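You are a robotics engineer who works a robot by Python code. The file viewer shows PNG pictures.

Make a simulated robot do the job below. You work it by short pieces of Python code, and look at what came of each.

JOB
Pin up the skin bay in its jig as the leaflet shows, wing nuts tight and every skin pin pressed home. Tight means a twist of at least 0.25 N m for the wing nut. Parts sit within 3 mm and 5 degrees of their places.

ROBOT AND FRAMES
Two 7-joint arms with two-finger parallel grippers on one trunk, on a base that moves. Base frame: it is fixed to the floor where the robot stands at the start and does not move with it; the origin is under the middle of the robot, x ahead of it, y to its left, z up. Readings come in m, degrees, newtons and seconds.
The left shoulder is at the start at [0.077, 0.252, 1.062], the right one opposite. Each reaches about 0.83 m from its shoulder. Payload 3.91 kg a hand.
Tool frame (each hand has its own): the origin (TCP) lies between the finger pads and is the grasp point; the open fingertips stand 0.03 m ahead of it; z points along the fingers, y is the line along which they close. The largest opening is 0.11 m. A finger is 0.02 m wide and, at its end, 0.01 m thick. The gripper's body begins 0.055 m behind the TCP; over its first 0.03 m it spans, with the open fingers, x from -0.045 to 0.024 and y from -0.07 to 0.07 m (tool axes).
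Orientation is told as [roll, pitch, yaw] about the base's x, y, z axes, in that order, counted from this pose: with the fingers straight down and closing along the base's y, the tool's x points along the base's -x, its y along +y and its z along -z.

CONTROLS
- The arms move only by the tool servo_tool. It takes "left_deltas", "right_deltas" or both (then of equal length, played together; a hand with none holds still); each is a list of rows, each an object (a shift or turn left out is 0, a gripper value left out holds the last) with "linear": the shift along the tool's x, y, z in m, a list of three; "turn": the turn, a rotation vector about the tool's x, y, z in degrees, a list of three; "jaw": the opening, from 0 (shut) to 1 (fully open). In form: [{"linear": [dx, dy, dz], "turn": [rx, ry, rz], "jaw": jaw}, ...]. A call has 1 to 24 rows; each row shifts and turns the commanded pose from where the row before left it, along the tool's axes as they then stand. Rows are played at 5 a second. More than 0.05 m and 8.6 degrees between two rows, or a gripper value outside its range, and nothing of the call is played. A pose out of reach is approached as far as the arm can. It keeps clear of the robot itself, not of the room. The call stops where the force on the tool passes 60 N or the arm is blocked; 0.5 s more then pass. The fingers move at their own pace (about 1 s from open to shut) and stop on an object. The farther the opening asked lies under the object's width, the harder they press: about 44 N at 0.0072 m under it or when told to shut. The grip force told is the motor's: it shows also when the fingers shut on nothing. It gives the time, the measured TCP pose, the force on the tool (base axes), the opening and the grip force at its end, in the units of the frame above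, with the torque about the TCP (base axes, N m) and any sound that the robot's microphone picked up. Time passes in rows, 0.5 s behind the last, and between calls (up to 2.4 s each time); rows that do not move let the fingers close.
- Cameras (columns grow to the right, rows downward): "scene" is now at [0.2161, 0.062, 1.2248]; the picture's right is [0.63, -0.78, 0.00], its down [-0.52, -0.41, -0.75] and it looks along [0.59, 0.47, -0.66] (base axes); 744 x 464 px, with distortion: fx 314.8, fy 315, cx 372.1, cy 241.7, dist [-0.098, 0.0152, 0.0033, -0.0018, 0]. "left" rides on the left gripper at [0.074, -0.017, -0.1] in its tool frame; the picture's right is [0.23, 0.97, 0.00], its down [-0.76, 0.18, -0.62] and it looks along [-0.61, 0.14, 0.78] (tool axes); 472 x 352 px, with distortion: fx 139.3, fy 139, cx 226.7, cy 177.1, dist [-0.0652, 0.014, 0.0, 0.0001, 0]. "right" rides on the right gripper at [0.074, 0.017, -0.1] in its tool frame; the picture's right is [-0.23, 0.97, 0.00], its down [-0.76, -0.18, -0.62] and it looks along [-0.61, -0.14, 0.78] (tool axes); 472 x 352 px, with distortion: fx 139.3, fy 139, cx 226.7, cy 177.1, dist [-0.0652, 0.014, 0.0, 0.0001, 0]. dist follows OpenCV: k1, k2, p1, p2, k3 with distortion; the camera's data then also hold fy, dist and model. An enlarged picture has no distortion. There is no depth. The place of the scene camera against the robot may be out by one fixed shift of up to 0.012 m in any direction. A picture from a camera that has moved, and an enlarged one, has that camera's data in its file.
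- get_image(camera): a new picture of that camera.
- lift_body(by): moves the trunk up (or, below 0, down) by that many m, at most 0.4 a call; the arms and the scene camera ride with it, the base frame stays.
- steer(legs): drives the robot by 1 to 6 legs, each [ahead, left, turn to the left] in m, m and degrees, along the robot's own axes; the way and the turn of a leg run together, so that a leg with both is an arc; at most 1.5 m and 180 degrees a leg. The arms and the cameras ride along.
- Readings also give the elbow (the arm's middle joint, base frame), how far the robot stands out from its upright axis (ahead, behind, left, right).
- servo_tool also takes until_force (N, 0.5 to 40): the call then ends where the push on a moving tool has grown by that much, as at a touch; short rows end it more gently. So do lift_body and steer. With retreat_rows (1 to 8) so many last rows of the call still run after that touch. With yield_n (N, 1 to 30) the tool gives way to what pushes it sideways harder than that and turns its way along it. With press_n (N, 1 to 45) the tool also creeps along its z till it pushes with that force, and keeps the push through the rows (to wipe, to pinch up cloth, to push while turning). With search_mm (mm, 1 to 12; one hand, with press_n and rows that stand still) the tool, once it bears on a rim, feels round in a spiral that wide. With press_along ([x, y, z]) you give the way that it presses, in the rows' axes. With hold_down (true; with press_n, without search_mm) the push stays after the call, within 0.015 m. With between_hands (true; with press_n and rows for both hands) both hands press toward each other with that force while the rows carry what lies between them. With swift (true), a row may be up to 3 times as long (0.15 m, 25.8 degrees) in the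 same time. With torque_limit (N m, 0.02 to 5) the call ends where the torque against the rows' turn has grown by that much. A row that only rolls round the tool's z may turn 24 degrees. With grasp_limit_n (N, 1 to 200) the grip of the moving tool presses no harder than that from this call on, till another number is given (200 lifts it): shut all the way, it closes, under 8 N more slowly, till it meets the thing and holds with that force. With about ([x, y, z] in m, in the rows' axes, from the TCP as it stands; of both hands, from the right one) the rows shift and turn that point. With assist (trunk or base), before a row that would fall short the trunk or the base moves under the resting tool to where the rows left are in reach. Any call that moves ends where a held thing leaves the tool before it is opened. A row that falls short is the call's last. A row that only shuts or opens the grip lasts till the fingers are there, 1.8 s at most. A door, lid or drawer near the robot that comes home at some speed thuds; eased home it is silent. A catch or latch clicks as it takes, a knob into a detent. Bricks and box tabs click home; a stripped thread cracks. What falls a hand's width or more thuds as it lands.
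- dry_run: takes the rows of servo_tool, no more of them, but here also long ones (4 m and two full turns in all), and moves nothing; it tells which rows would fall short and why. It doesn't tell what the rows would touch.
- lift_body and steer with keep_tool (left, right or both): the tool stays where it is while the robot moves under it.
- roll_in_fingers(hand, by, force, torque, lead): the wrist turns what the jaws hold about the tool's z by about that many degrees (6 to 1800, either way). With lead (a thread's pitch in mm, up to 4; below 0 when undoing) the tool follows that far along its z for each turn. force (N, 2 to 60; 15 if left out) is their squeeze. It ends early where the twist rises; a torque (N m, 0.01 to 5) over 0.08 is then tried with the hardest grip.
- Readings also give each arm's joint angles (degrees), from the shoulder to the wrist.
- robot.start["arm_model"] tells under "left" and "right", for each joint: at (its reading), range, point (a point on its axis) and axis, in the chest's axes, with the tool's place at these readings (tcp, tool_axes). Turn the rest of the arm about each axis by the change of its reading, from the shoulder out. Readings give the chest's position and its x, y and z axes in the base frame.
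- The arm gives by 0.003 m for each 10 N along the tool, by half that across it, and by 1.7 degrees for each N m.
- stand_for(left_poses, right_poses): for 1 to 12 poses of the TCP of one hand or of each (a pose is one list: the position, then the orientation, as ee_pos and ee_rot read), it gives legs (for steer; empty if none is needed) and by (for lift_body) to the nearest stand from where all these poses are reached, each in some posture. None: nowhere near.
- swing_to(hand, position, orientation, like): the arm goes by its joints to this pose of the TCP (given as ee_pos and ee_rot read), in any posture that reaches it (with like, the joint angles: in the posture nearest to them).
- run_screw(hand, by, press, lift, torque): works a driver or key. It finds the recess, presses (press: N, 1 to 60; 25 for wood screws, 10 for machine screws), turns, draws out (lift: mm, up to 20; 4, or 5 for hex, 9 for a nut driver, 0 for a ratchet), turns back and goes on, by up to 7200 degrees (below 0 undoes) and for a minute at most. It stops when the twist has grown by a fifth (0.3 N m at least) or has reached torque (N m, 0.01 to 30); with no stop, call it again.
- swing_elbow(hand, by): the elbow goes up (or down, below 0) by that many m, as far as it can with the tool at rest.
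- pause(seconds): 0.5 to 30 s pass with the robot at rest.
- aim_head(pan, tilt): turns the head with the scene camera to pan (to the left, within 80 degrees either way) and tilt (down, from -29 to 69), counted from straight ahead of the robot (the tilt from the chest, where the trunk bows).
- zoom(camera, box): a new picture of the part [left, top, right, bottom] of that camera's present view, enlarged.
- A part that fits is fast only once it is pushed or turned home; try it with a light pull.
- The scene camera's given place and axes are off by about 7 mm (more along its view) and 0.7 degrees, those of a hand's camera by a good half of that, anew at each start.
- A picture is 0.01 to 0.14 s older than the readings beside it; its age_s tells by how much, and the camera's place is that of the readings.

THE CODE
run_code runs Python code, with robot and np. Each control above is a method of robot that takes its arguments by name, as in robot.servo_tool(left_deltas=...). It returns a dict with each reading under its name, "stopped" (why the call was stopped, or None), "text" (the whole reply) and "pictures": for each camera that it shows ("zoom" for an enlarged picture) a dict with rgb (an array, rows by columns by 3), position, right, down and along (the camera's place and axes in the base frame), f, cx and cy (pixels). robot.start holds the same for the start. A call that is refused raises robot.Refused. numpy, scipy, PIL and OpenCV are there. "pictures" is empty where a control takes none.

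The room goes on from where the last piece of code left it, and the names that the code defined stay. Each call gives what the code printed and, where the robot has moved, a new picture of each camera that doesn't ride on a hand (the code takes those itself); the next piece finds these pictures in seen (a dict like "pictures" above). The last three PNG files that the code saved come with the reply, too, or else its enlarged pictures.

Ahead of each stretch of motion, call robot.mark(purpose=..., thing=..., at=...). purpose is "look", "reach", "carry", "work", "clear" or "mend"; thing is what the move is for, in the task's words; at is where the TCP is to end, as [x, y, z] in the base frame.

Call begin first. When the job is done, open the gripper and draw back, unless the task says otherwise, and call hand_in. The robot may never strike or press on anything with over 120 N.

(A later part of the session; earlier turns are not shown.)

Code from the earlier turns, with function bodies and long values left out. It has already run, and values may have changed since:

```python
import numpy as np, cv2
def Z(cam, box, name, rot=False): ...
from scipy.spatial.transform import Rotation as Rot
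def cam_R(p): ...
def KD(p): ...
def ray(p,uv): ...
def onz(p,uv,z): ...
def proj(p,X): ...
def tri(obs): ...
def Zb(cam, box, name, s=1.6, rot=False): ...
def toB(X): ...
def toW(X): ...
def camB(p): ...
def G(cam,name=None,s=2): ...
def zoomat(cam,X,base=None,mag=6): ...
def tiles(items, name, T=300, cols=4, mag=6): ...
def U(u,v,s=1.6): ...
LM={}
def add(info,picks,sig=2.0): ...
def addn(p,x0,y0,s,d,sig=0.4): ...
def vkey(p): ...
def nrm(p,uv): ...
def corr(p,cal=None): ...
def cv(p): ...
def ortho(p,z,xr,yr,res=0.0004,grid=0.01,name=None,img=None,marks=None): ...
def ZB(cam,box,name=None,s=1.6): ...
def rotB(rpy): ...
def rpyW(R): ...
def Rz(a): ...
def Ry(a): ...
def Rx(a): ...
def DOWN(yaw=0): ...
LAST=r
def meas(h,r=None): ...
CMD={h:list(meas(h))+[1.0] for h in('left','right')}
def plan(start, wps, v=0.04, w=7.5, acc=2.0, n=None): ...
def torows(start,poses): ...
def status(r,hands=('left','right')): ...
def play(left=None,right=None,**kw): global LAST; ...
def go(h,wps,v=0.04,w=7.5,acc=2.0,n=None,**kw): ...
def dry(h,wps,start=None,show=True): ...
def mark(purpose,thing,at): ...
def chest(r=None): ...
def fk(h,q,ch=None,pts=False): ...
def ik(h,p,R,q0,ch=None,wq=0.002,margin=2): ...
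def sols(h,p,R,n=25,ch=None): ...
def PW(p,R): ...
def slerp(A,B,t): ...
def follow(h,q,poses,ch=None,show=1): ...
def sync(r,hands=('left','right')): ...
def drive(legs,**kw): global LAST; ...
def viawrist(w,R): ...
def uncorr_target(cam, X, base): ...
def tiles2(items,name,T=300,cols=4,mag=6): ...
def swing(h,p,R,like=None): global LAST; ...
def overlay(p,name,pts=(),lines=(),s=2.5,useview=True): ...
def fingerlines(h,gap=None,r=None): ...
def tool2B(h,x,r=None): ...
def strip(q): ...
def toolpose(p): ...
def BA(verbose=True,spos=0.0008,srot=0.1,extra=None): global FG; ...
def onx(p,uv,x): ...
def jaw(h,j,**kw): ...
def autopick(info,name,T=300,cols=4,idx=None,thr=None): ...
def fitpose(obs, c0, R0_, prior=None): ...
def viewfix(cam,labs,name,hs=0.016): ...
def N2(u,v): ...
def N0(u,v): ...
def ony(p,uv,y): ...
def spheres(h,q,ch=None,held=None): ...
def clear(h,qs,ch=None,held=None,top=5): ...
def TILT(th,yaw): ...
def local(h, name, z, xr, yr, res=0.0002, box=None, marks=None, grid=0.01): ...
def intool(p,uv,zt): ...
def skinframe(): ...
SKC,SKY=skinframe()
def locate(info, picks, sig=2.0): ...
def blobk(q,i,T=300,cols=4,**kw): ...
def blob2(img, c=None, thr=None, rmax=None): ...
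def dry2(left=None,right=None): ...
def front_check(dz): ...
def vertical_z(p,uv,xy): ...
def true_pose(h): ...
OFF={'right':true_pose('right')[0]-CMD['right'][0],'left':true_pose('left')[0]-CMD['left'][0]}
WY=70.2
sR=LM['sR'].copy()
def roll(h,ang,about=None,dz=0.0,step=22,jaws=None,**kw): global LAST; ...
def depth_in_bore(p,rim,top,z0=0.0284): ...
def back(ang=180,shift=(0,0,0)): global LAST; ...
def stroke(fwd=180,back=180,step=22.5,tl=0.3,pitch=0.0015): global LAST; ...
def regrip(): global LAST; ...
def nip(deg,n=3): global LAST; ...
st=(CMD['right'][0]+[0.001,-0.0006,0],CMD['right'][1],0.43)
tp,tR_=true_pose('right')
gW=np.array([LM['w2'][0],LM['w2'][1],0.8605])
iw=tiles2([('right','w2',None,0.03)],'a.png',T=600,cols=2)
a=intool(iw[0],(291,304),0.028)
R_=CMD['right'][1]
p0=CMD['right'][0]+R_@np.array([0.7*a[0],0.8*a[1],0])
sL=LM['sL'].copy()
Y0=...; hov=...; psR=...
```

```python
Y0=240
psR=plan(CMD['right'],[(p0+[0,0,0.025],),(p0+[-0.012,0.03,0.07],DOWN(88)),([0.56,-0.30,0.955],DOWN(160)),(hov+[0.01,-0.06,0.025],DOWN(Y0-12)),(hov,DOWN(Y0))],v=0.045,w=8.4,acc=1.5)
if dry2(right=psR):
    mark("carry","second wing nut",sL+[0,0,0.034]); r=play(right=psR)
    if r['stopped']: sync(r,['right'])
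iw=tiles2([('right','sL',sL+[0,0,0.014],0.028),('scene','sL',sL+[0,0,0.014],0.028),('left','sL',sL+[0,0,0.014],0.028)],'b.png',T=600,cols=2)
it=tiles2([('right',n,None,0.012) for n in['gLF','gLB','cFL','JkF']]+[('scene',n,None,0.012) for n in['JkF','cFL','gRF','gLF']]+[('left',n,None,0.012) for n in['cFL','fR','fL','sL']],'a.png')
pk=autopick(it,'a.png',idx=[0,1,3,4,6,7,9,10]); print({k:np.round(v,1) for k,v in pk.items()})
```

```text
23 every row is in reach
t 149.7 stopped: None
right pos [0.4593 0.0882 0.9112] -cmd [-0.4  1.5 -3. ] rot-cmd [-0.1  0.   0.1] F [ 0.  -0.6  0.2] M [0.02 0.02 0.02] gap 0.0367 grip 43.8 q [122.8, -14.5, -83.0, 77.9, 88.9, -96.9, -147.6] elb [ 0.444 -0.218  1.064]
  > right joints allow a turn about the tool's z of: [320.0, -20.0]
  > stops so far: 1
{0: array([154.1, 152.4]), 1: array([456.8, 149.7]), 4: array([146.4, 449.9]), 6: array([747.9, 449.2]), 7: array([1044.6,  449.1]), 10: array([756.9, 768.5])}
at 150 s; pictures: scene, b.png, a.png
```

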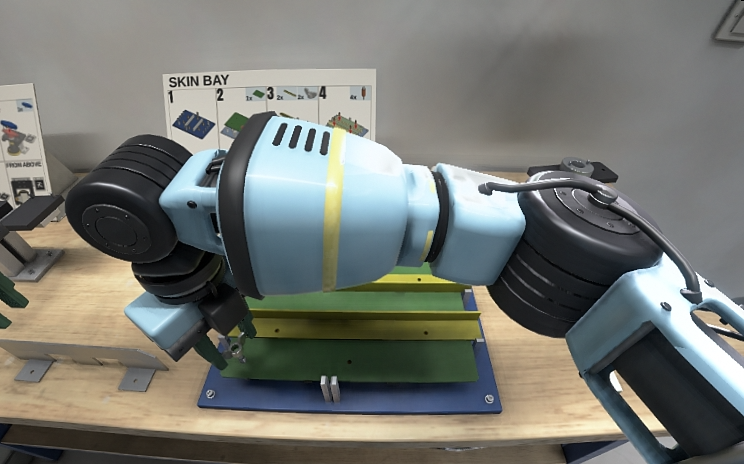

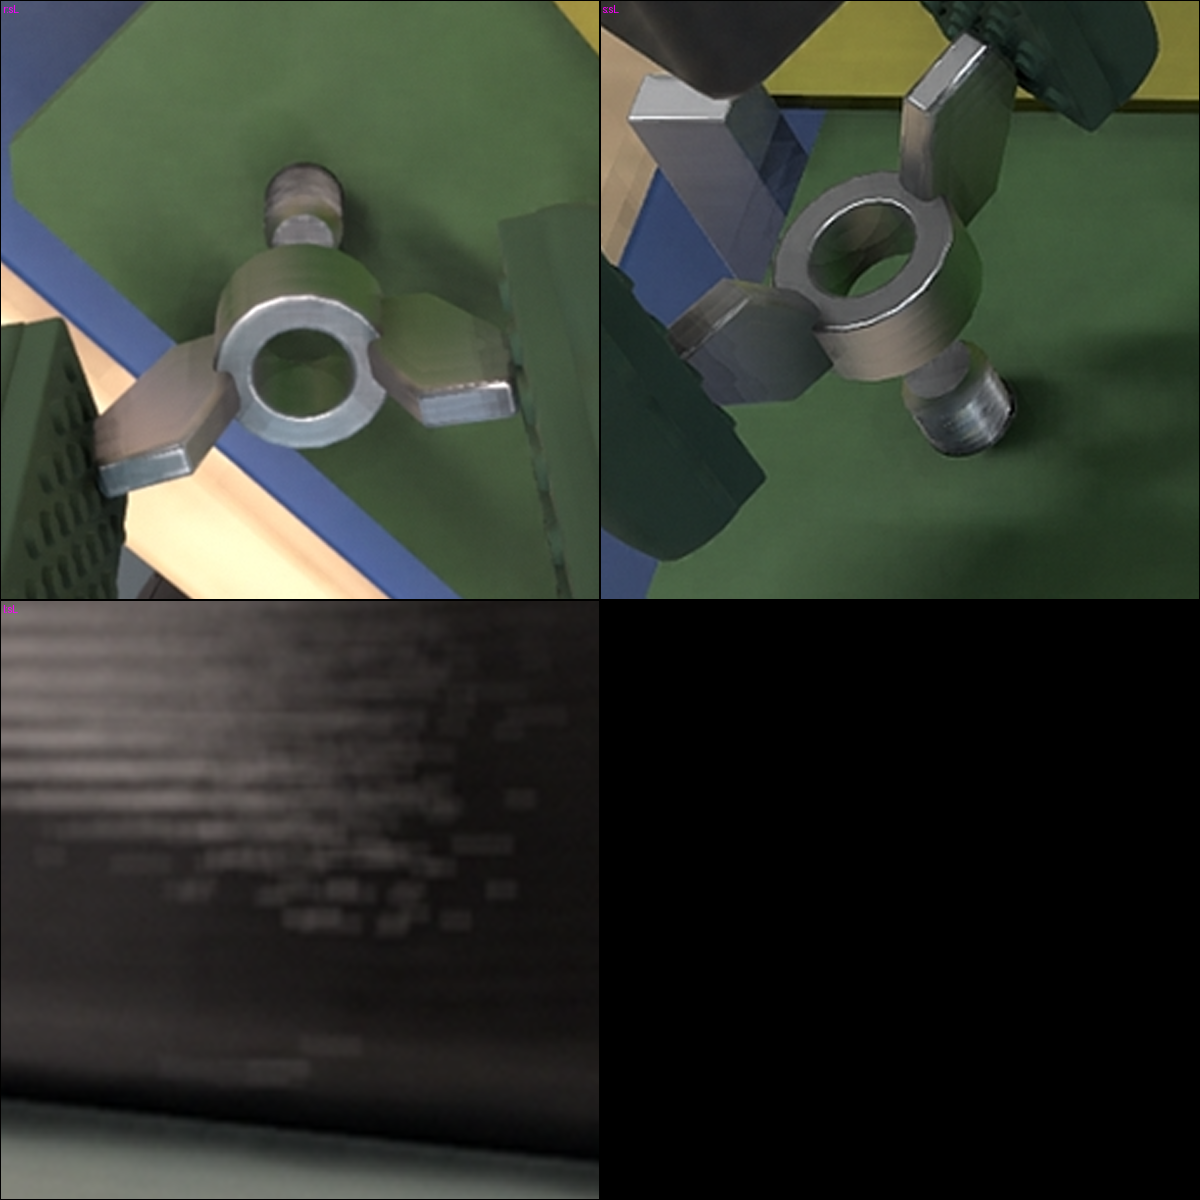

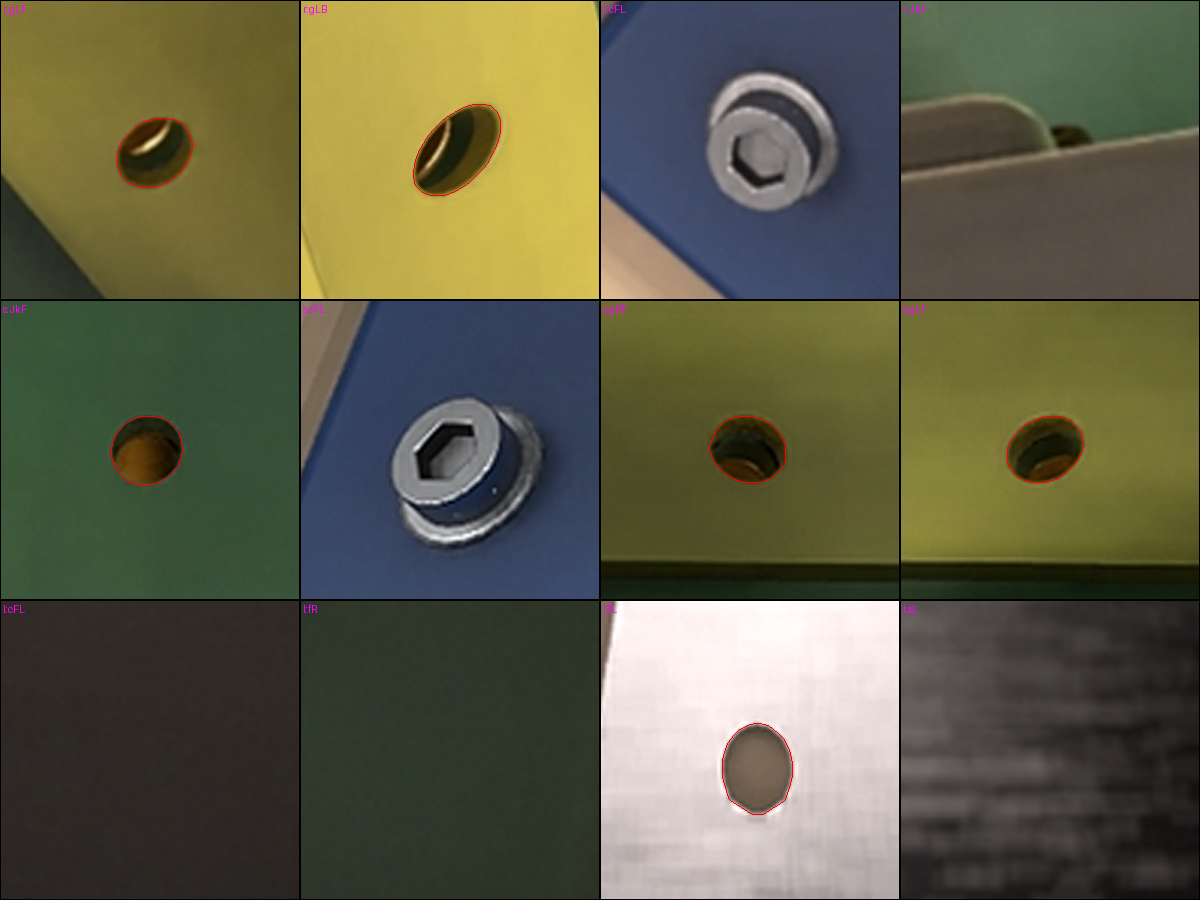

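```python
locate(it,{0:pk[0],1:pk[1],2:(759,158)}); locate(it,{4:pk[4],5:(446,451),6:pk[6],7:pk[7]})
hub,e=tri([(cv(iw[0]),(304,373)),(cv(iw[1]),(862,247))]); d=hub-sL; print('hub-stud',d*1000,e)
tp,tR_=true_pose('right'); NT=tR_.T@(hub-tp); print('tool',tp,'-cmd',(tp-CMD['right'][0])*1000,'hub in tool',NT*1000, Rot.from_matrix(tR_@CMD['right'][1].T).as_rotvec(degrees=True))
if np.linalg.norm(d[:2])<0.004 and max(e)<0.6:
    p0=CMD['right'][0]-[d[0],d[1],0]; dz=d[2]-0.0053
    r=go('right',[(p0+[0,0,-0.009],),(p0+[0,0,-dz+0.004],),(p0+[0,0,-dz],)],v=0.004,acc=1,until_force=4)
    if r['stopped']: sync(r,['right'])
iw=tiles2([('right','sL',sL+[0,0,0.004],0.025),('scene','sL',sL+[0,0,0.004],0.025)],'b.png',T=600,cols=2)
```

```text
view right [-0.2 -0.3 -0.1] [ 0.02 -0.15  0.09] res [ 1.1  0.3 -0.5  0.3 -0.7 -0.7]
view scene [0.3 0.  0.3] [-0.02  0.    0.01] res [ 0.2 -0.1 -0.4 -0.1 -0.3 -0.1  0.6  0.3]
hub-stud [-0.5781 -0.4788 25.3867] [0.1, 0.1]
tool [0.4594 0.0869 0.9112] -cmd [-0.2985  0.2335 -2.9847] hub in tool [-0.7612  0.106  28.1285] [ 0.0006 -0.0172  0.0614]
t 151.4 stopped: None
right pos [0.4605 0.0879 0.8929] -cmd [ 0.3  0.8 -1.2] rot-cmd [-0.1 -0.   0.1] F [ 1.3 -0.5  0.1] M [-0.01 -0.08 -0.02] gap 0.0367 grip 44.6 q [120.9, -14.3, -84.7, 78.3, 87.2, -95.5, -147.4] elb [ 0.442 -0.22   1.055]
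  > right joints allow a turn about the tool's z of: [320.0, -20.0]
  > stops so far: 1
at 151 s; pictures: scene, b.png
```

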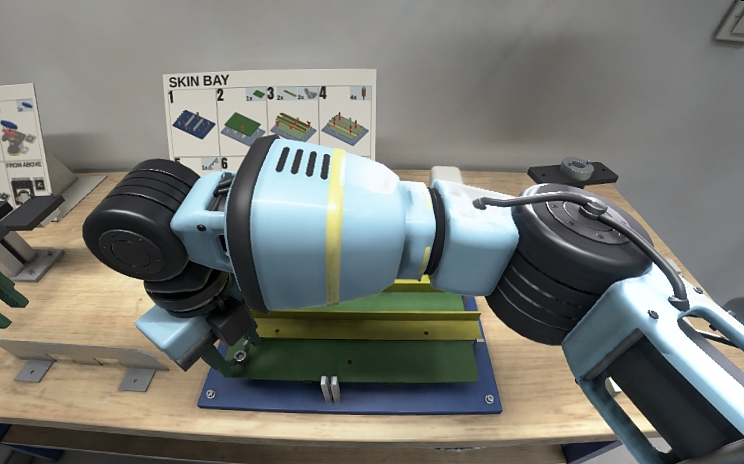

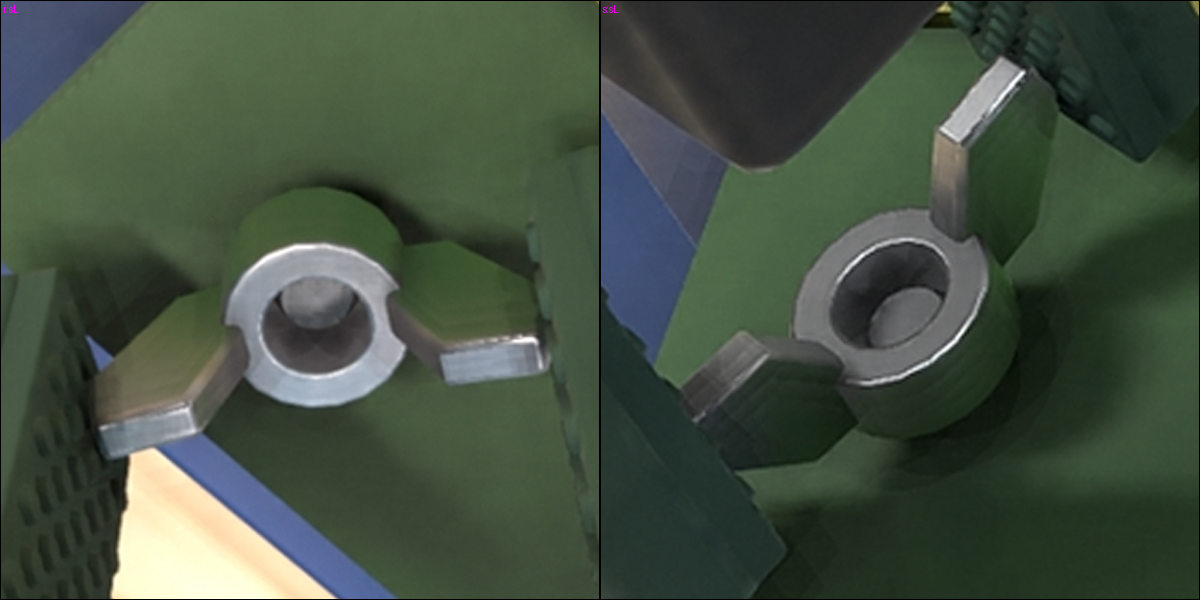

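```python
mark("work","second wing nut",sL+[0,0,0.029])
r=roll('right',255,press_n=3,torque_limit=0.3)
CMD['right'][0][2]-=0.0008
if not r['stopped']: r=stroke(180,pitch=0.00125)
if not r['stopped']: r=stroke(180,pitch=0.00125)
iw=tiles2([('right','sL',sL+[0,0,0.003],0.025),('scene','sL',sL+[0,0,0.003],0.025)],'b.png',T=600,cols=2)
```

```text
t 154.9 stopped: None
right pos [0.4607 0.0865 0.8907] -cmd [ 0.4 -0.6 -3.4] rot-cmd [-0.  -0.1 -0.2] F [ 0.5 -2.9  2.6] M [-0.04  0.02  0.02] gap 0.0367 grip 44.4 q [106.3, -17.4, -70.0, 78.4, 68.7, -110.3, 104.6] elb [ 0.427 -0.206  0.985]
  > right joints allow a turn about the tool's z of: [0.0, -280.0]
  > stops so far: 1
t 160.4 stopped: None
right pos [0.4599 0.0865 0.8901] -cmd [-0.4 -0.7 -2.6] rot-cmd [-0.  -0.1 -0.1] F [ 0.6 -3.4 -0.4] M [0.01 0.01 0.02] gap 0.0367 grip 43.6 q [116.8, -14.7, -81.0, 78.3, 82.5, -99.1, 107.3] elb [ 0.44  -0.215  1.036]
  > right joints allow a turn about the tool's z of: [60.0, -280.0]
  > stops so far: 1
t 165.4 stopped: None
right pos [0.4596 0.0865 0.8904] -cmd [-0.7 -0.7 -1.7] rot-cmd [-0.2 -0.4 -0.5] F [ 2.3 -2.   3.5] M [-0.04  0.04  0.02] gap 0.0367 grip 43.9 q [116.9, -14.7, -81.0, 78.5, 82.3, -99.2, 107.9] elb [ 0.44  -0.215  1.036]
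  > right joints allow a turn about the tool's z of: [60.0, -280.0]
  > stops so far: 1
at 165 s; pictures: scene, b.png
```

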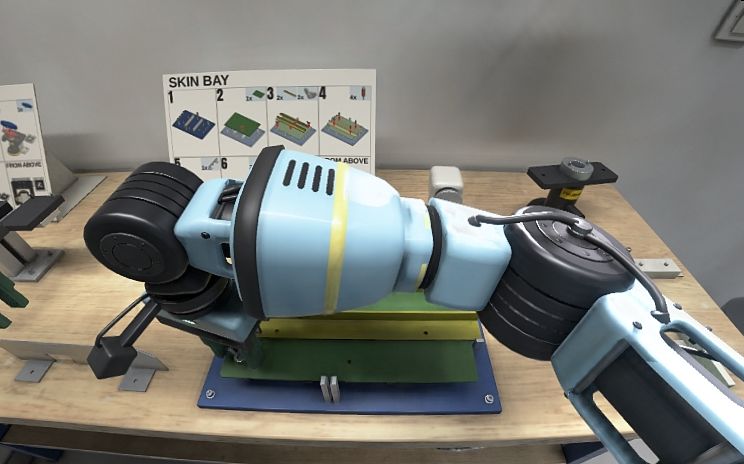

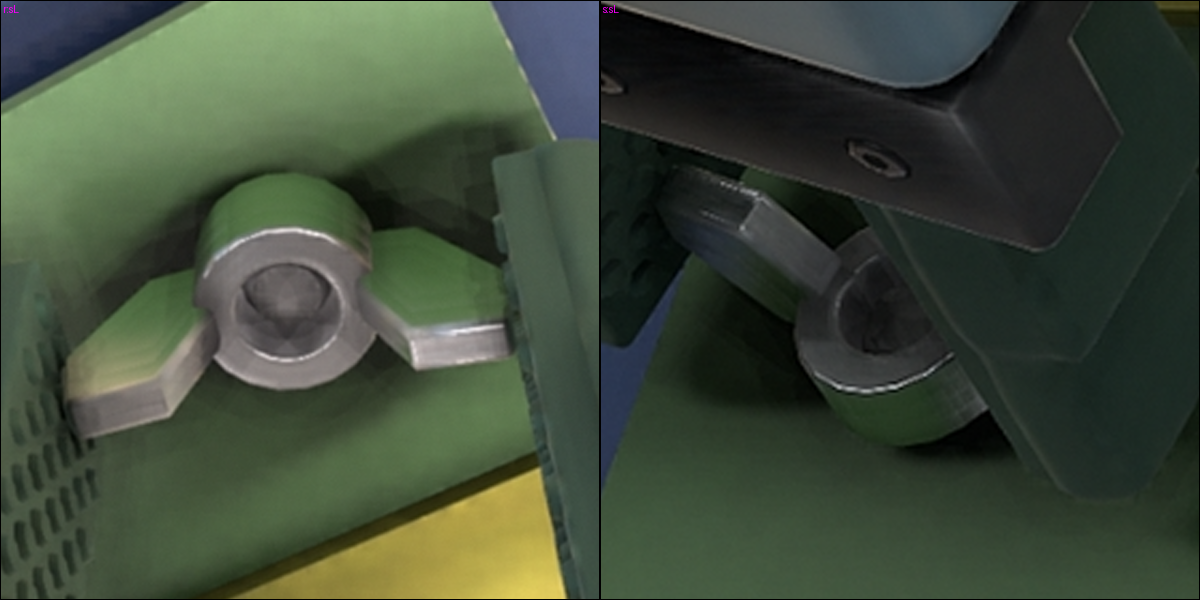

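```python
for k in range(4):
    r=stroke(180 if k<3 else 170,pitch=0.00125,step=22.5 if k<3 else 15)
    if r['stopped'] or r['right_moment'][2]>0.12: break
iw=tiles2([('right','sL',sL+[0,0,0.001],0.025),('scene','sL',sL+[0,0,0.001],0.025)],'b.png',T=600,cols=2)
```

```text
t 170.8 stopped: None
right pos [0.4595 0.0864 0.8874] -cmd [-0.7 -0.8 -4.1] rot-cmd [-0.1 -0.3 -0.2] F [ 1.9 -2.   0.6] M [-0.    0.01  0.02] gap 0.0364 grip 44.2 q [118.5, -14.4, -83.1, 78.6, 84.5, -97.0, 107.8] elb [ 0.443 -0.221  1.043]
  > right joints allow a turn about the tool's z of: [60.0, -280.0]
  > stops so far: 1
t 175.9 stopped: None
right pos [0.4595 0.0864 0.8872] -cmd [-0.7 -0.8 -3.6] rot-cmd [-0.  -0.1 -0.4] F [-1.5 -4.7  0.8] M [ 0.02 -0.04  0.01] gap 0.0364 grip 43.5 q [118.5, -14.3, -83.7, 78.3, 84.9, -96.5, 107.8] elb [ 0.44  -0.218  1.046]
  > right joints allow a turn about the tool's z of: [60.0, -280.0]
  > stops so far: 1
t 181.0 stopped: None
right pos [0.4597 0.0874 0.8863] -cmd [-0.5  0.3 -3.9] rot-cmd [-0.1 -0.2 -0.3] F [ 0.5 -4.2  2.2] M [0.06 0.   0.03] gap 0.0364 grip 44.5 q [119.0, -14.3, -83.9, 78.3, 85.3, -96.2, 107.7] elb [ 0.444 -0.218  1.047]
  > right joints allow a turn about the tool's z of: [60.0, -280.0]
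  > stops so far: 1
t 187.2 stopped: None
right pos [0.4607 0.0879 0.8857] -cmd [ 0.4  0.8 -3.9] rot-cmd [-0.  -0.3 -0.3] F [ 1.9 -3.5 -0.2] M [ 0.07 -0.03  0.05] gap 0.0364 grip 44.1 q [118.9, -14.2, -84.2, 78.6, 85.1, -95.9, 97.9] elb [ 0.442 -0.221  1.05 ]
  > right joints allow a turn about the tool's z of: [70.0, -270.0]
  > stops so far: 1
at 187 s; pictures: scene, b.png
```

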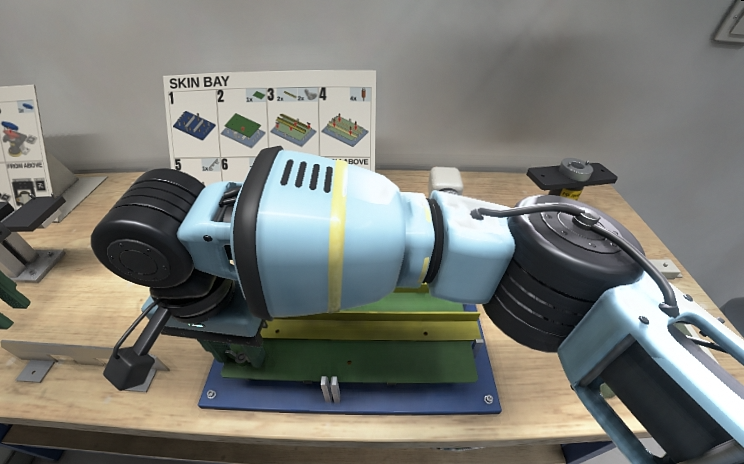

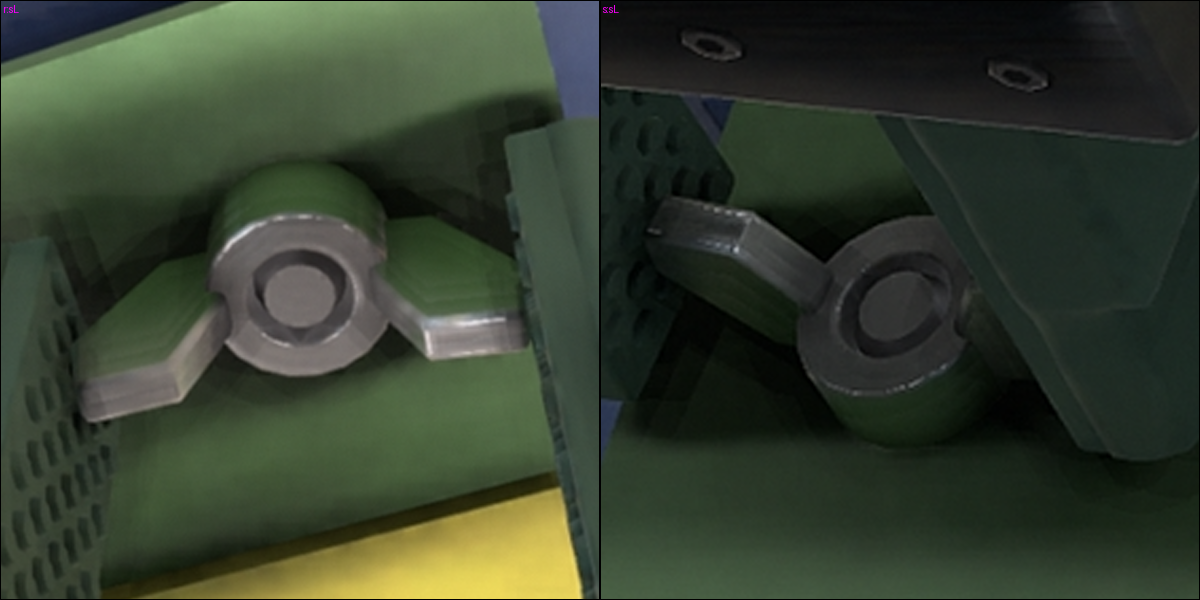

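```python
r=regrip()
r=nip(140,14)
if r['right_moment'][2]<0.3:
    r=nip(30,5)
```

```text
t 190.6 stopped: None
right pos [0.459  0.0865 0.8861] -cmd [-1.2 -0.7 -3.5] rot-cmd [-0.3 -0.3 -0.2] F [-1.  -3.3  0. ] M [ 0.04  0.01 -0.03] gap 0.0364 grip 44.2 q [120.9, -14.3, -86.2, 78.3, 87.6, -94.1, -82.2] elb [ 0.444 -0.213  1.058]
  > right joints allow a turn about the tool's z of: [250.0, -90.0]
  > stops so far: 1
t 193.9 stopped: None
right pos [0.4598 0.087  0.8863] -cmd [-0.5 -0.2 -3.3] rot-cmd [-0.1  0.2  0.1] F [ 0.6 -3.4 -0.1] M [0.06 0.18 0.22] gap 0.0364 grip 44.3 q [119.1, -14.2, -84.5, 78.4, 85.8, -95.6, 57.4] elb [ 0.443 -0.219  1.051]
  > right joints allow a turn about the tool's z of: [110.0, -230.0]
  > stops so far: 1
t 195.4 stopped: None
right pos [0.4597 0.0871 0.8862] -cmd [-0.6 -0.1 -3.4] rot-cmd [ 0.  -0.3  0.4] F [ 0.4 -4.  -0.5] M [0.08 0.04 0.3 ] gap 0.0364 grip 44.4 q [118.8, -14.2, -84.3, 78.7, 85.2, -95.9, 87.4] elb [ 0.444 -0.219  1.049]
  > right joints allow a turn about the tool's z of: [80.0, -260.0]
  > stops so far: 1
at 195 s; pictures: scene
```

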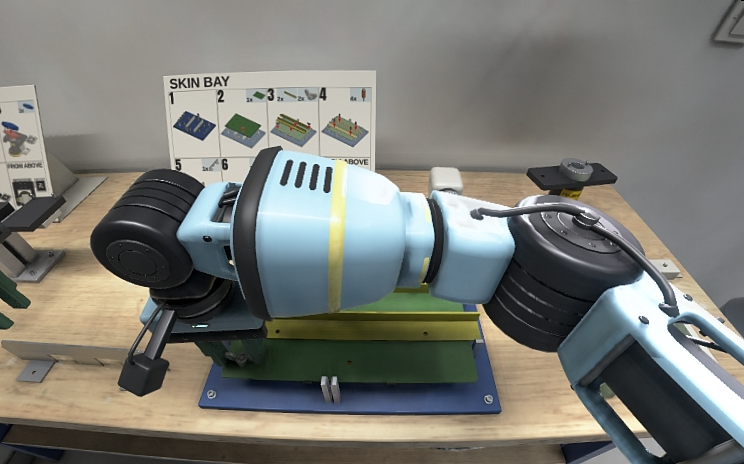

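```python
r=nip(18,6)
iw=tiles2([('right','sL',sL+[0,0,0.001],0.025),('scene','sL',sL+[0,0,0.001],0.025)],'b.png',T=600,cols=2)
```

```text
t 197.1 stopped: None
right pos [0.4597 0.0872 0.8862] -cmd [-0.6  0.1 -3.4] rot-cmd [-0.2 -0.4  0.5] F [ 0.  -3.8  1. ] M [-0.01 -0.    0.34] gap 0.0364 grip 44.1 q [118.1, -14.4, -83.5, 78.5, 84.2, -96.8, 105.1] elb [ 0.443 -0.219  1.042]
  > right joints allow a turn about the tool's z of: [60.0, -270.0]
  > stops so far: 1
at 197 s; pictures: scene, b.png
```

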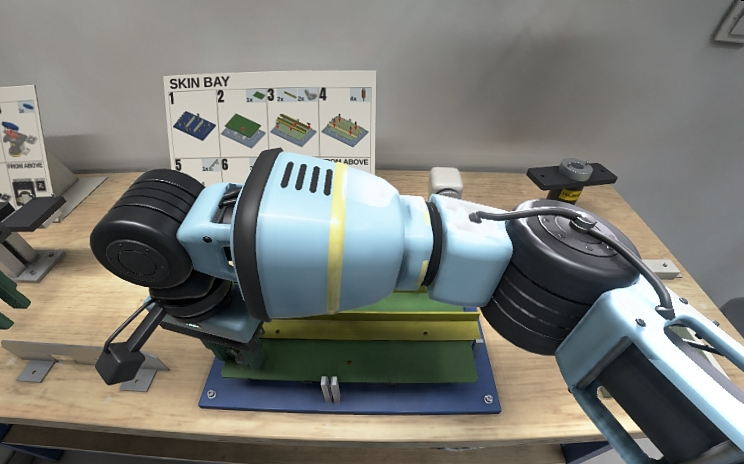

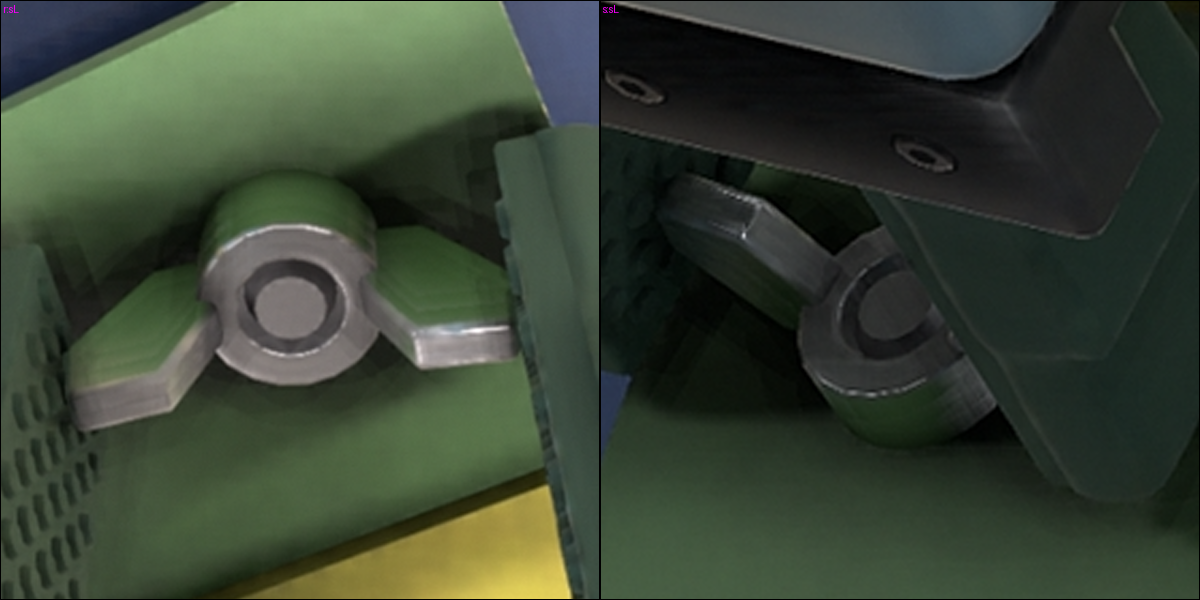

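```python
mark("clear","second wing nut",sL+[0,0,0.065])
r=jaw('right',0.43)
CMD['right'][0]=CMD['right'][0]+[-0.0004,0,-0.0034]; CMD['right'][1]=Rot.from_rotvec([-0.15,-0.1,0],degrees=True).as_matrix()@CMD['right'][1]
GZ=0.862   # TCP height for a pin in the rack: tips 10 mm over the body's foot
def pinpos(n): return np.array([LM[n][0],LM[n][1],GZ])
g=pinpos('n1'); p0=CMD['right'][0]
psR=plan(CMD['right'],[(p0+[0,0,0.035],),([0.56,-0.13,0.955],DOWN(0),0.3),(g+[-0.008,0.02,0.07],None,0.22),(g+[0,0,0.045],)],v=0.04,acc=2)
qs=follow('right',np.array(LAST['right_joint angles']),psR+plan(psR[-1],[(g,)]),show=5); clear('right',qs)
if dry2(right=psR):
    mark("reach","skin pin 1",g); r=play(right=psR)
    if r['stopped']: sync(r,['right'])
GN=['gLF','gRF','gLB','gRB']
it=tiles2([('scene',n,None,0.012) for n in GN+['JkF','JkB','cFL','cFR']]+[('right',n,None,0.012) for n in['n1','n2','n3','gRB']],'a.png')
pk=autopick(it,'a.png',idx=[0,1,2,3,4,5,11]); print({k:np.round(v,1) for k,v in pk.items()})
R9=G('right','b.png')
```

```text
t 197.7 stopped: None
right pos [0.4598 0.0891 0.8852] -cmd [-0.5  1.9 -4.4] rot-cmd [-0.1 -0.3 -0.1] F [ 0.1 -0.6 -0.7] M [-0.03 -0.01  0.  ] gap 0.0469 grip 0.0 q [118.0, -14.6, -83.5, 78.3, 84.2, -96.7, 105.7] elb [ 0.443 -0.218  1.043]
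  > right joints allow a turn about the tool's z of: [60.0, -270.0]
  > stops so far: 1
0 [0.46  0.087 0.896] [119. -14. -83.  78.  85. -98. 105.] e 0.0 elb [ 0.44 -0.22  1.05] wr [0.46 0.09 1.09]
5 [ 0.525 -0.055  0.953] [ 122.    8.  -76.   91.   90. -104.   87.] e 0.0 elb [ 0.46 -0.35  1.07] wr [ 0.52 -0.05  1.14]
10 [ 0.61  -0.233  0.948] [ 121.   30.  -75.   89.   88. -104.   59.] e 0.0 elb [ 0.43 -0.47  1.06] wr [ 0.61 -0.23  1.14]
15 [ 0.654 -0.329  0.901] [117.  38. -77.  81.  84. -99.  42.] e 0.0 elb [ 0.41 -0.51  1.04] wr [ 0.65 -0.33  1.09]
18 [ 0.654 -0.329  0.862] [113.  38. -78.  81.  82. -96.  42.] e 0.0 elb [ 0.41 -0.51  1.03] wr [ 0.65 -0.33  1.05]
clearance [(('white', 'body'), 36, 18), (('polplate', 'body'), 51, 18), (('polplate', 'ring'), 64, 18), (('white', 'ring'), 66, 18), (('polring', 'body'), 76, 16)]
15 right hand would fall short: row 2 (row 2: the arm would meet the robot's body; short by 0.01 m and 0.0 degrees; another posture of the arm reaches the last pose; with assist the robot looks for a place from which the rows are in reach)
{0: array([145.7, 144.4]), 1: array([451. , 151.1]), 4: array([148.7, 451.7]), 11: array([1013.4,  873.9])}
at 198 s; pictures: scene, a.png, b.png
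```

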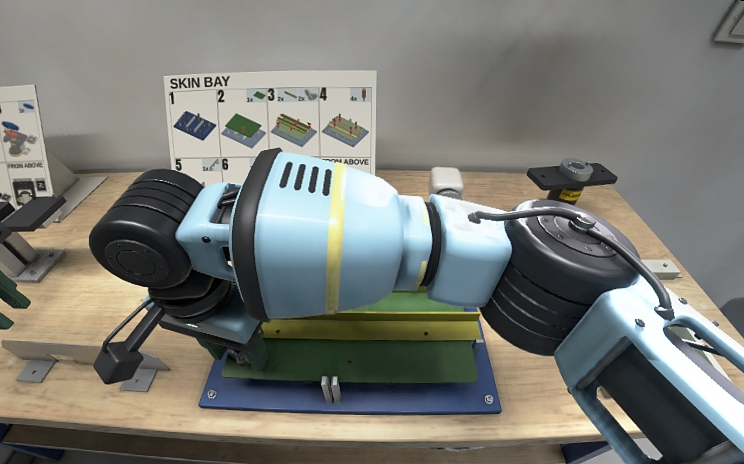

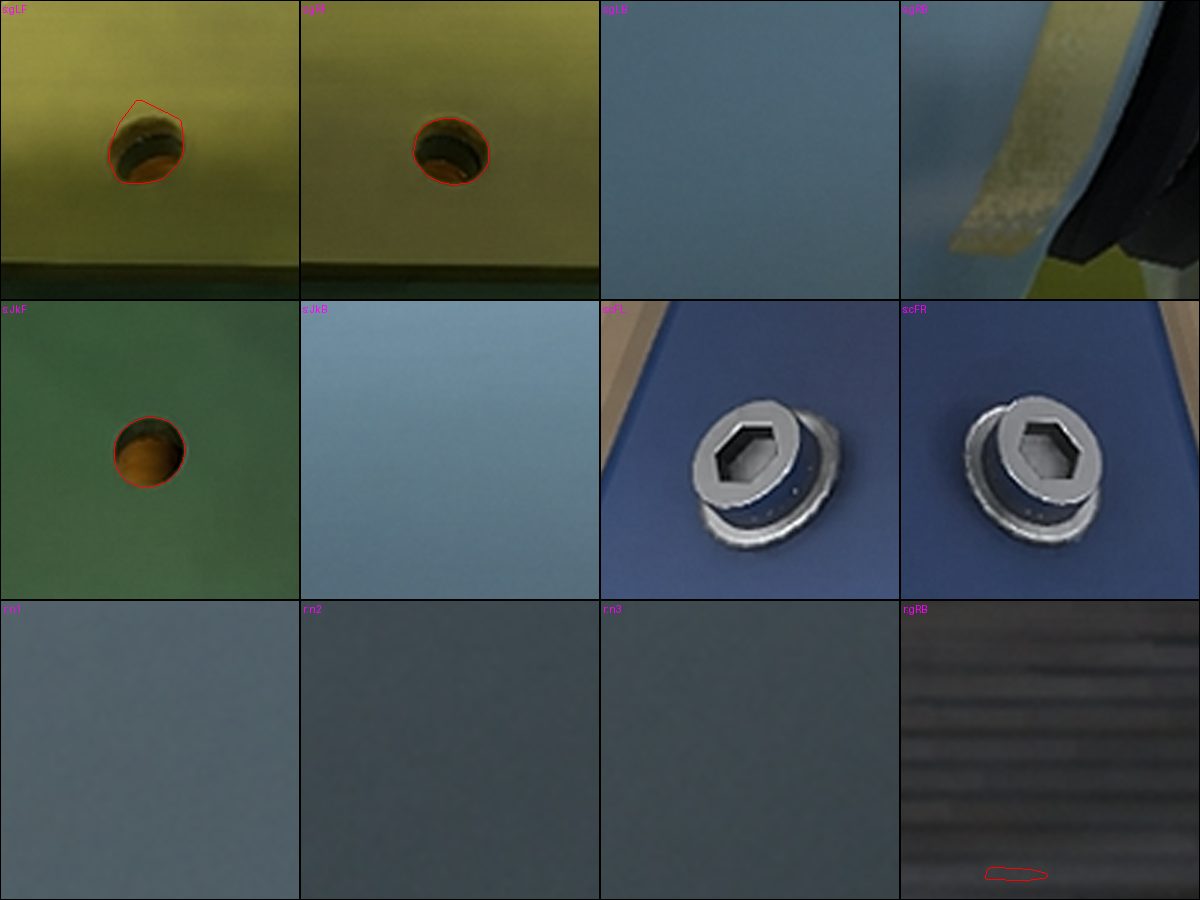

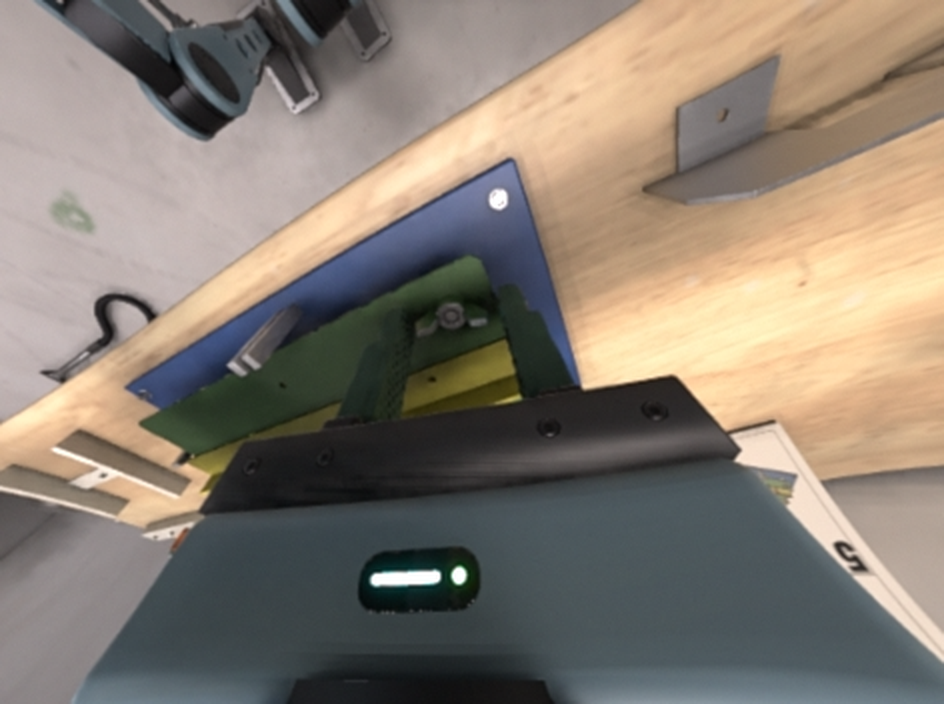

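```python
ok=False
for first in ([(p0+[0,-0.001,0.016],),(p0+[0.01,-0.03,0.042],)],[(p0+[0.002,-0.002,0.016],),(p0+[0.02,-0.04,0.035],)]):
    psR=plan(CMD['right'],first+[([0.56,-0.13,0.95],DOWN(0),0.3),(g+[-0.008,0.02,0.07],None,0.22),(g+[0,0,0.045],)],v=0.036,acc=3)
    if dry2(right=psR): ok=True; break
if ok:
    mark("reach","skin pin 1",g); r=play(right=psR)
    if r['stopped']: sync(r,['right'])
    it=tiles2([('scene',n,None,0.012) for n in GN+['JkF','JkB','cFL','cFR']]+[('right',n,None,0.012) for n in['n1','n2','n3','gRB']],'a.png')
    pk=autopick(it,'a.png',idx=[0,1,2,3,4,5,11]); print({k:np.round(v,1) for k,v in pk.items()})
    R9=G('right','b.png')
```

```text
17 every row is in reach
t 201.5 stopped: None
right pos [ 0.6525 -0.3284  0.9069] -cmd [-1.4  0.4 -0.1] rot-cmd [-0.1  0.1 -0.1] F [ 0.6  0.4 -0.2] M [-0.01 -0.01 -0.01] gap 0.0243 grip 0.0 q [120.4, 38.3, -80.0, 81.4, 87.0, -98.5, 43.1] elb [ 0.41  -0.514  1.056]
  > right joints allow a turn about the tool's z of: [130.0, -210.0]
  > stops so far: 1
{0: array([144.2, 150.6]), 1: array([448.7, 150.2]), 2: array([743.8, 149.2]), 3: array([1046.4,  148.5]), 4: array([147.4, 451.3]), 5: array([447.3, 449.7]), 11: array([1061.4,  746.3])}
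at 202 s; pictures: scene, a.png, b.png
```

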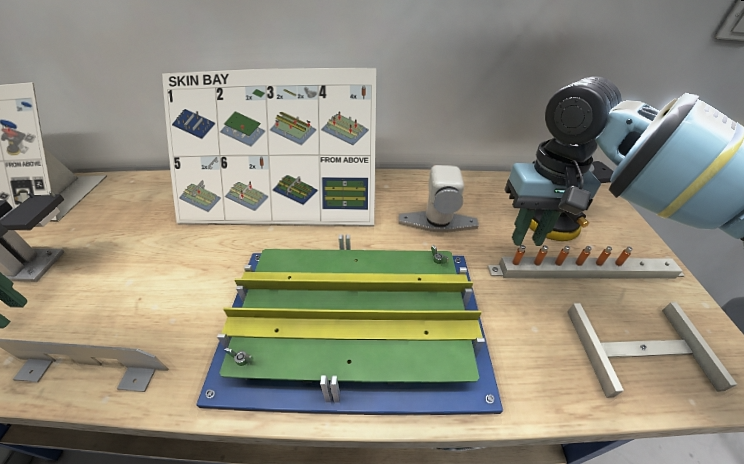

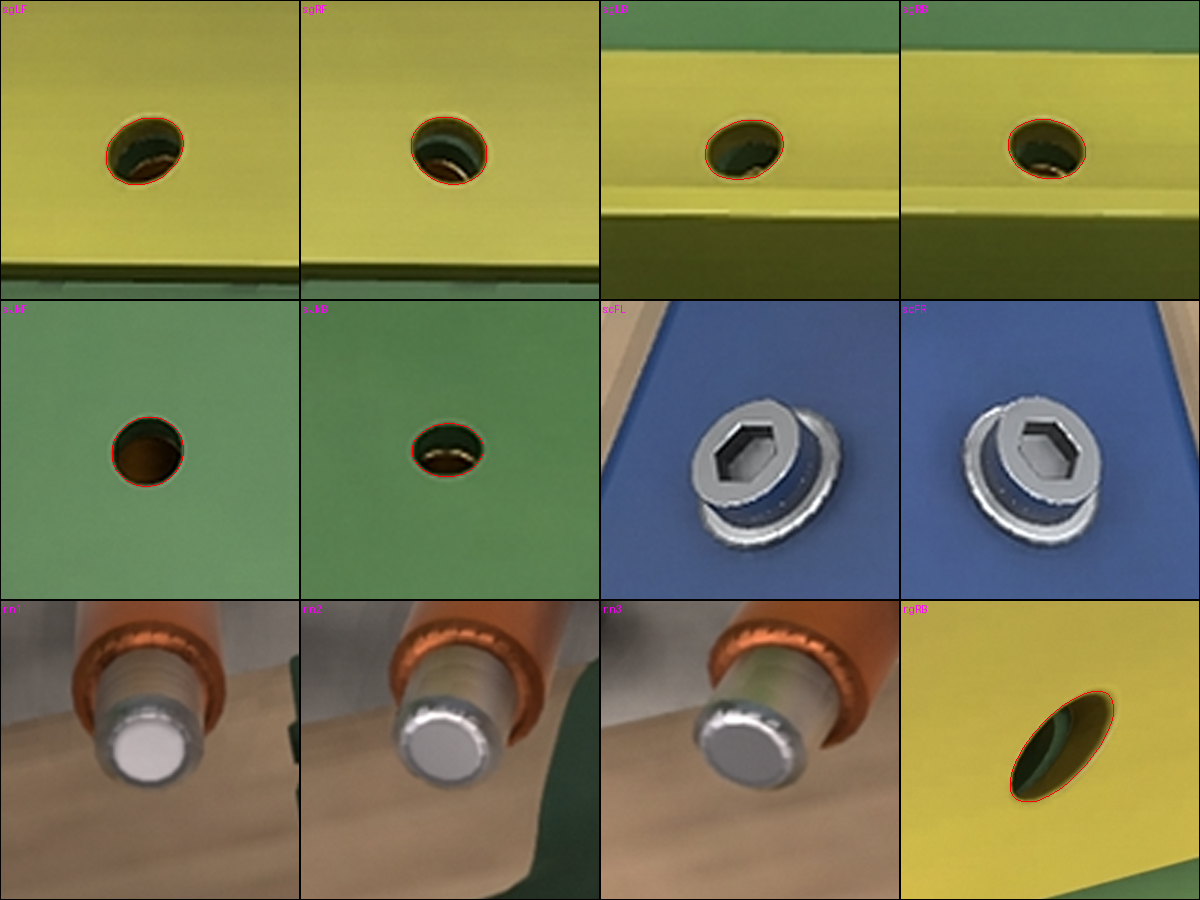

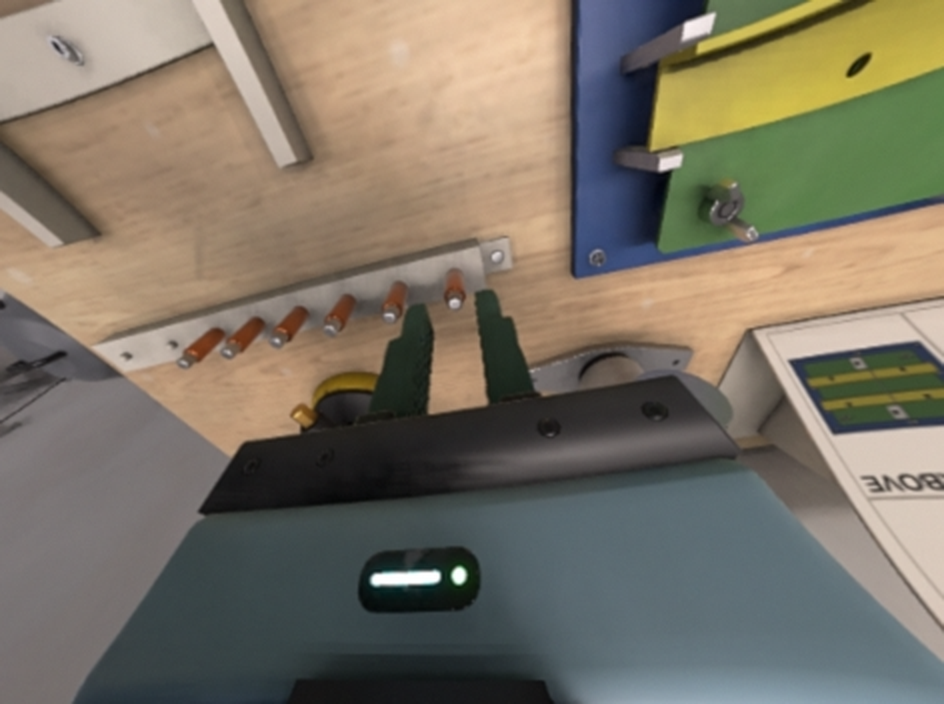

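```python
locate(it,{8:(149,750),9:(447,749),10:(748,753),11:pk[11]}); locate(it,{4:pk[4],5:pk[5],6:(746,453),7:(1049,451)})
for i,n in enumerate(GN):
    LM[n]=onz(cv(it[i]),pk[i],SKC[2]+0.003); print(n,((LM[n]-LM['Jk'+n[1:]])*1000).round(2))
tp,tR_=true_pose('right'); print('true-cmd',(tp-CMD['right'][0])*1000,Rot.from_matrix(tR_@CMD['right'][1].T).as_rotvec(degrees=True))
CMD['right'][0]=tp.copy()
r=go('right',[(g+[0,0,0.025],),(g,)],v=0.012)
if not r['stopped'] and np.linalg.norm(r['right_ft_force'])<3:
    r=jaw('right',0.0)
    tgt=(LM['gLB']+LM['JkLB'])/2; tgt[2]=LM['gLB'][2]; hv=tgt+[0,0,0.070]
    psR=plan(CMD['right'],[(g+[0,0,0.03],),(g+[-0.004,0.02,0.078],),([0.61,-0.15,0.955],),(hv+[0,-0.025,0.02],),(hv,)],v=0.036,acc=3)
    if dry2(right=psR):
        mark("carry","skin pin 1",tgt+[0,0,0.04]); r=play(right=psR)
        if r['stopped']: sync(r,['right'])
    iw=tiles2([('right','gLB',tgt+[0,0,0.012],0.022),('scene','gLB',tgt+[0,0,0.012],0.022)],'b.png',T=600,cols=2)
```

```text
view right [ 0.1 -0.2  0.5] [-0.02 -0.02 -0.04] res [ 0.3  0.4  0.6  0.9 -0.5 -1.1 -0.3 -0.3]
view scene [ 0.1 -0.1  0.3] [-0.01  0.01  0.01] res [ 0.1  0.  -0.2  0.2 -0.  -0.2  0.1 -0. ]
gLF [-0.03 -0.13  2.94]
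gRF [ 0.38 -0.14  2.93]
gLB [-0.36  0.67  2.92]
gRB [-0.35  0.78  2.97]
true-cmd [-2.3256 -0.0711 -0.8604] [-0.1238  0.3088 -0.1094]
t 203.0 stopped: None
right pos [ 0.6551 -0.3275  0.8651] -cmd [1.2 1.3 3.1] rot-cmd [-0.1  0.1 -0.3] F [-0.1  0.8 -0.2] M [-0.01  0.02  0.01] gap 0.0243 grip 0.1 q [116.2, 38.1, -80.8, 80.8, 84.3, -94.7, 42.5] elb [ 0.41  -0.512  1.032]
  > right joints allow a turn about the tool's z of: [130.0, -210.0]
  > stops so far: 1
t 203.6 stopped: None
right pos [ 0.6552 -0.3272  0.8649] -cmd [1.3 1.6 2.9] rot-cmd [-0.2  0.1 -0.1] F [ 0.  -0.4 -0.6] M [ 0.01  0.02 -0.01] gap 0.0117 grip 43.6 q [116.2, 38.0, -80.8, 80.8, 84.2, -94.7, 42.5] elb [ 0.41  -0.512  1.032]
  > right joints allow a turn about the tool's z of: [130.0, -210.0]
  > stops so far: 1
16 right hand would fall short: row 15, 16 (row 15: the arm would meet the robot's body; short by 0.008 m and 0.0 degrees; no clear posture reaches the last pose from here; it does with the base 0.1 m ahead and 0.0 to the left; it does with the tool turned by [11.0, 11.0, 0.0] degrees about the base axes; with assist the robot looks for a place from which the rows are in reach)
at 204 s; pictures: scene, b.png
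```

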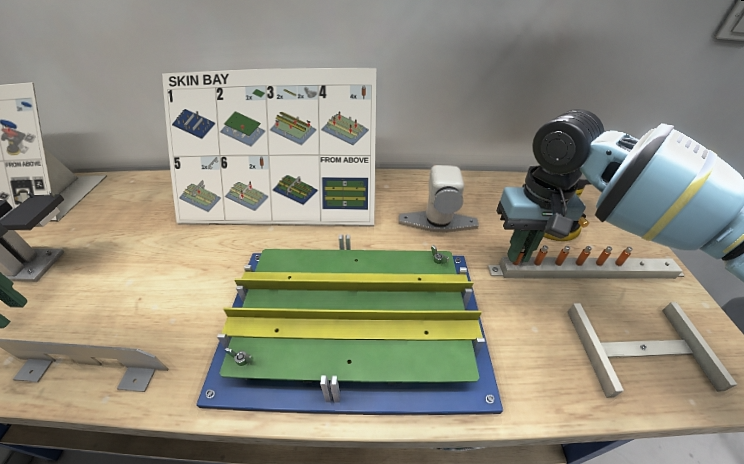

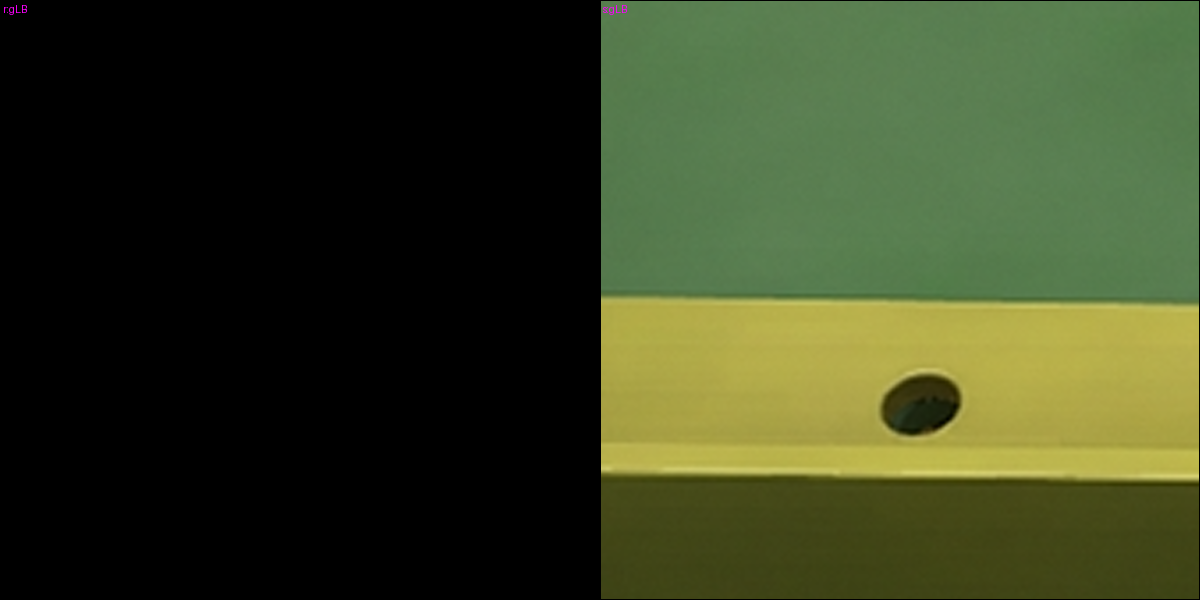

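```python
for s in (0.04,0.07):
    b=np.array([0,-s,0]); w=[(g+[0,0,0.08],)]
    for n in ('gLB','gLF'):
        w+=[(LM[n]+b+[0,0,0.11],),(LM[n]+b+[0,0,0.035],),(LM[n]+b+[0,0,0.11],)]
    w+=[(pinpos('n6')+b+[0,0,0.09],DOWN(90)),(pinpos('n6')+b,),(pinpos('n6')+b+[0,0,0.09],),(LM['JkB']+b+[0,0,0.14],),(LM['JkB']+b+[0,0,0.04],),(LM['JkB']+b+[0,0,0.14],),(LM['JkF']+b+[0,0,0.14],),(LM['JkF']+b+[0,0,0.04],)]
    print(s); dry('right',w)
```

```text
0.04
every row is in reach
0.07
every row is in reach
at 204 s; pictures: scene
```

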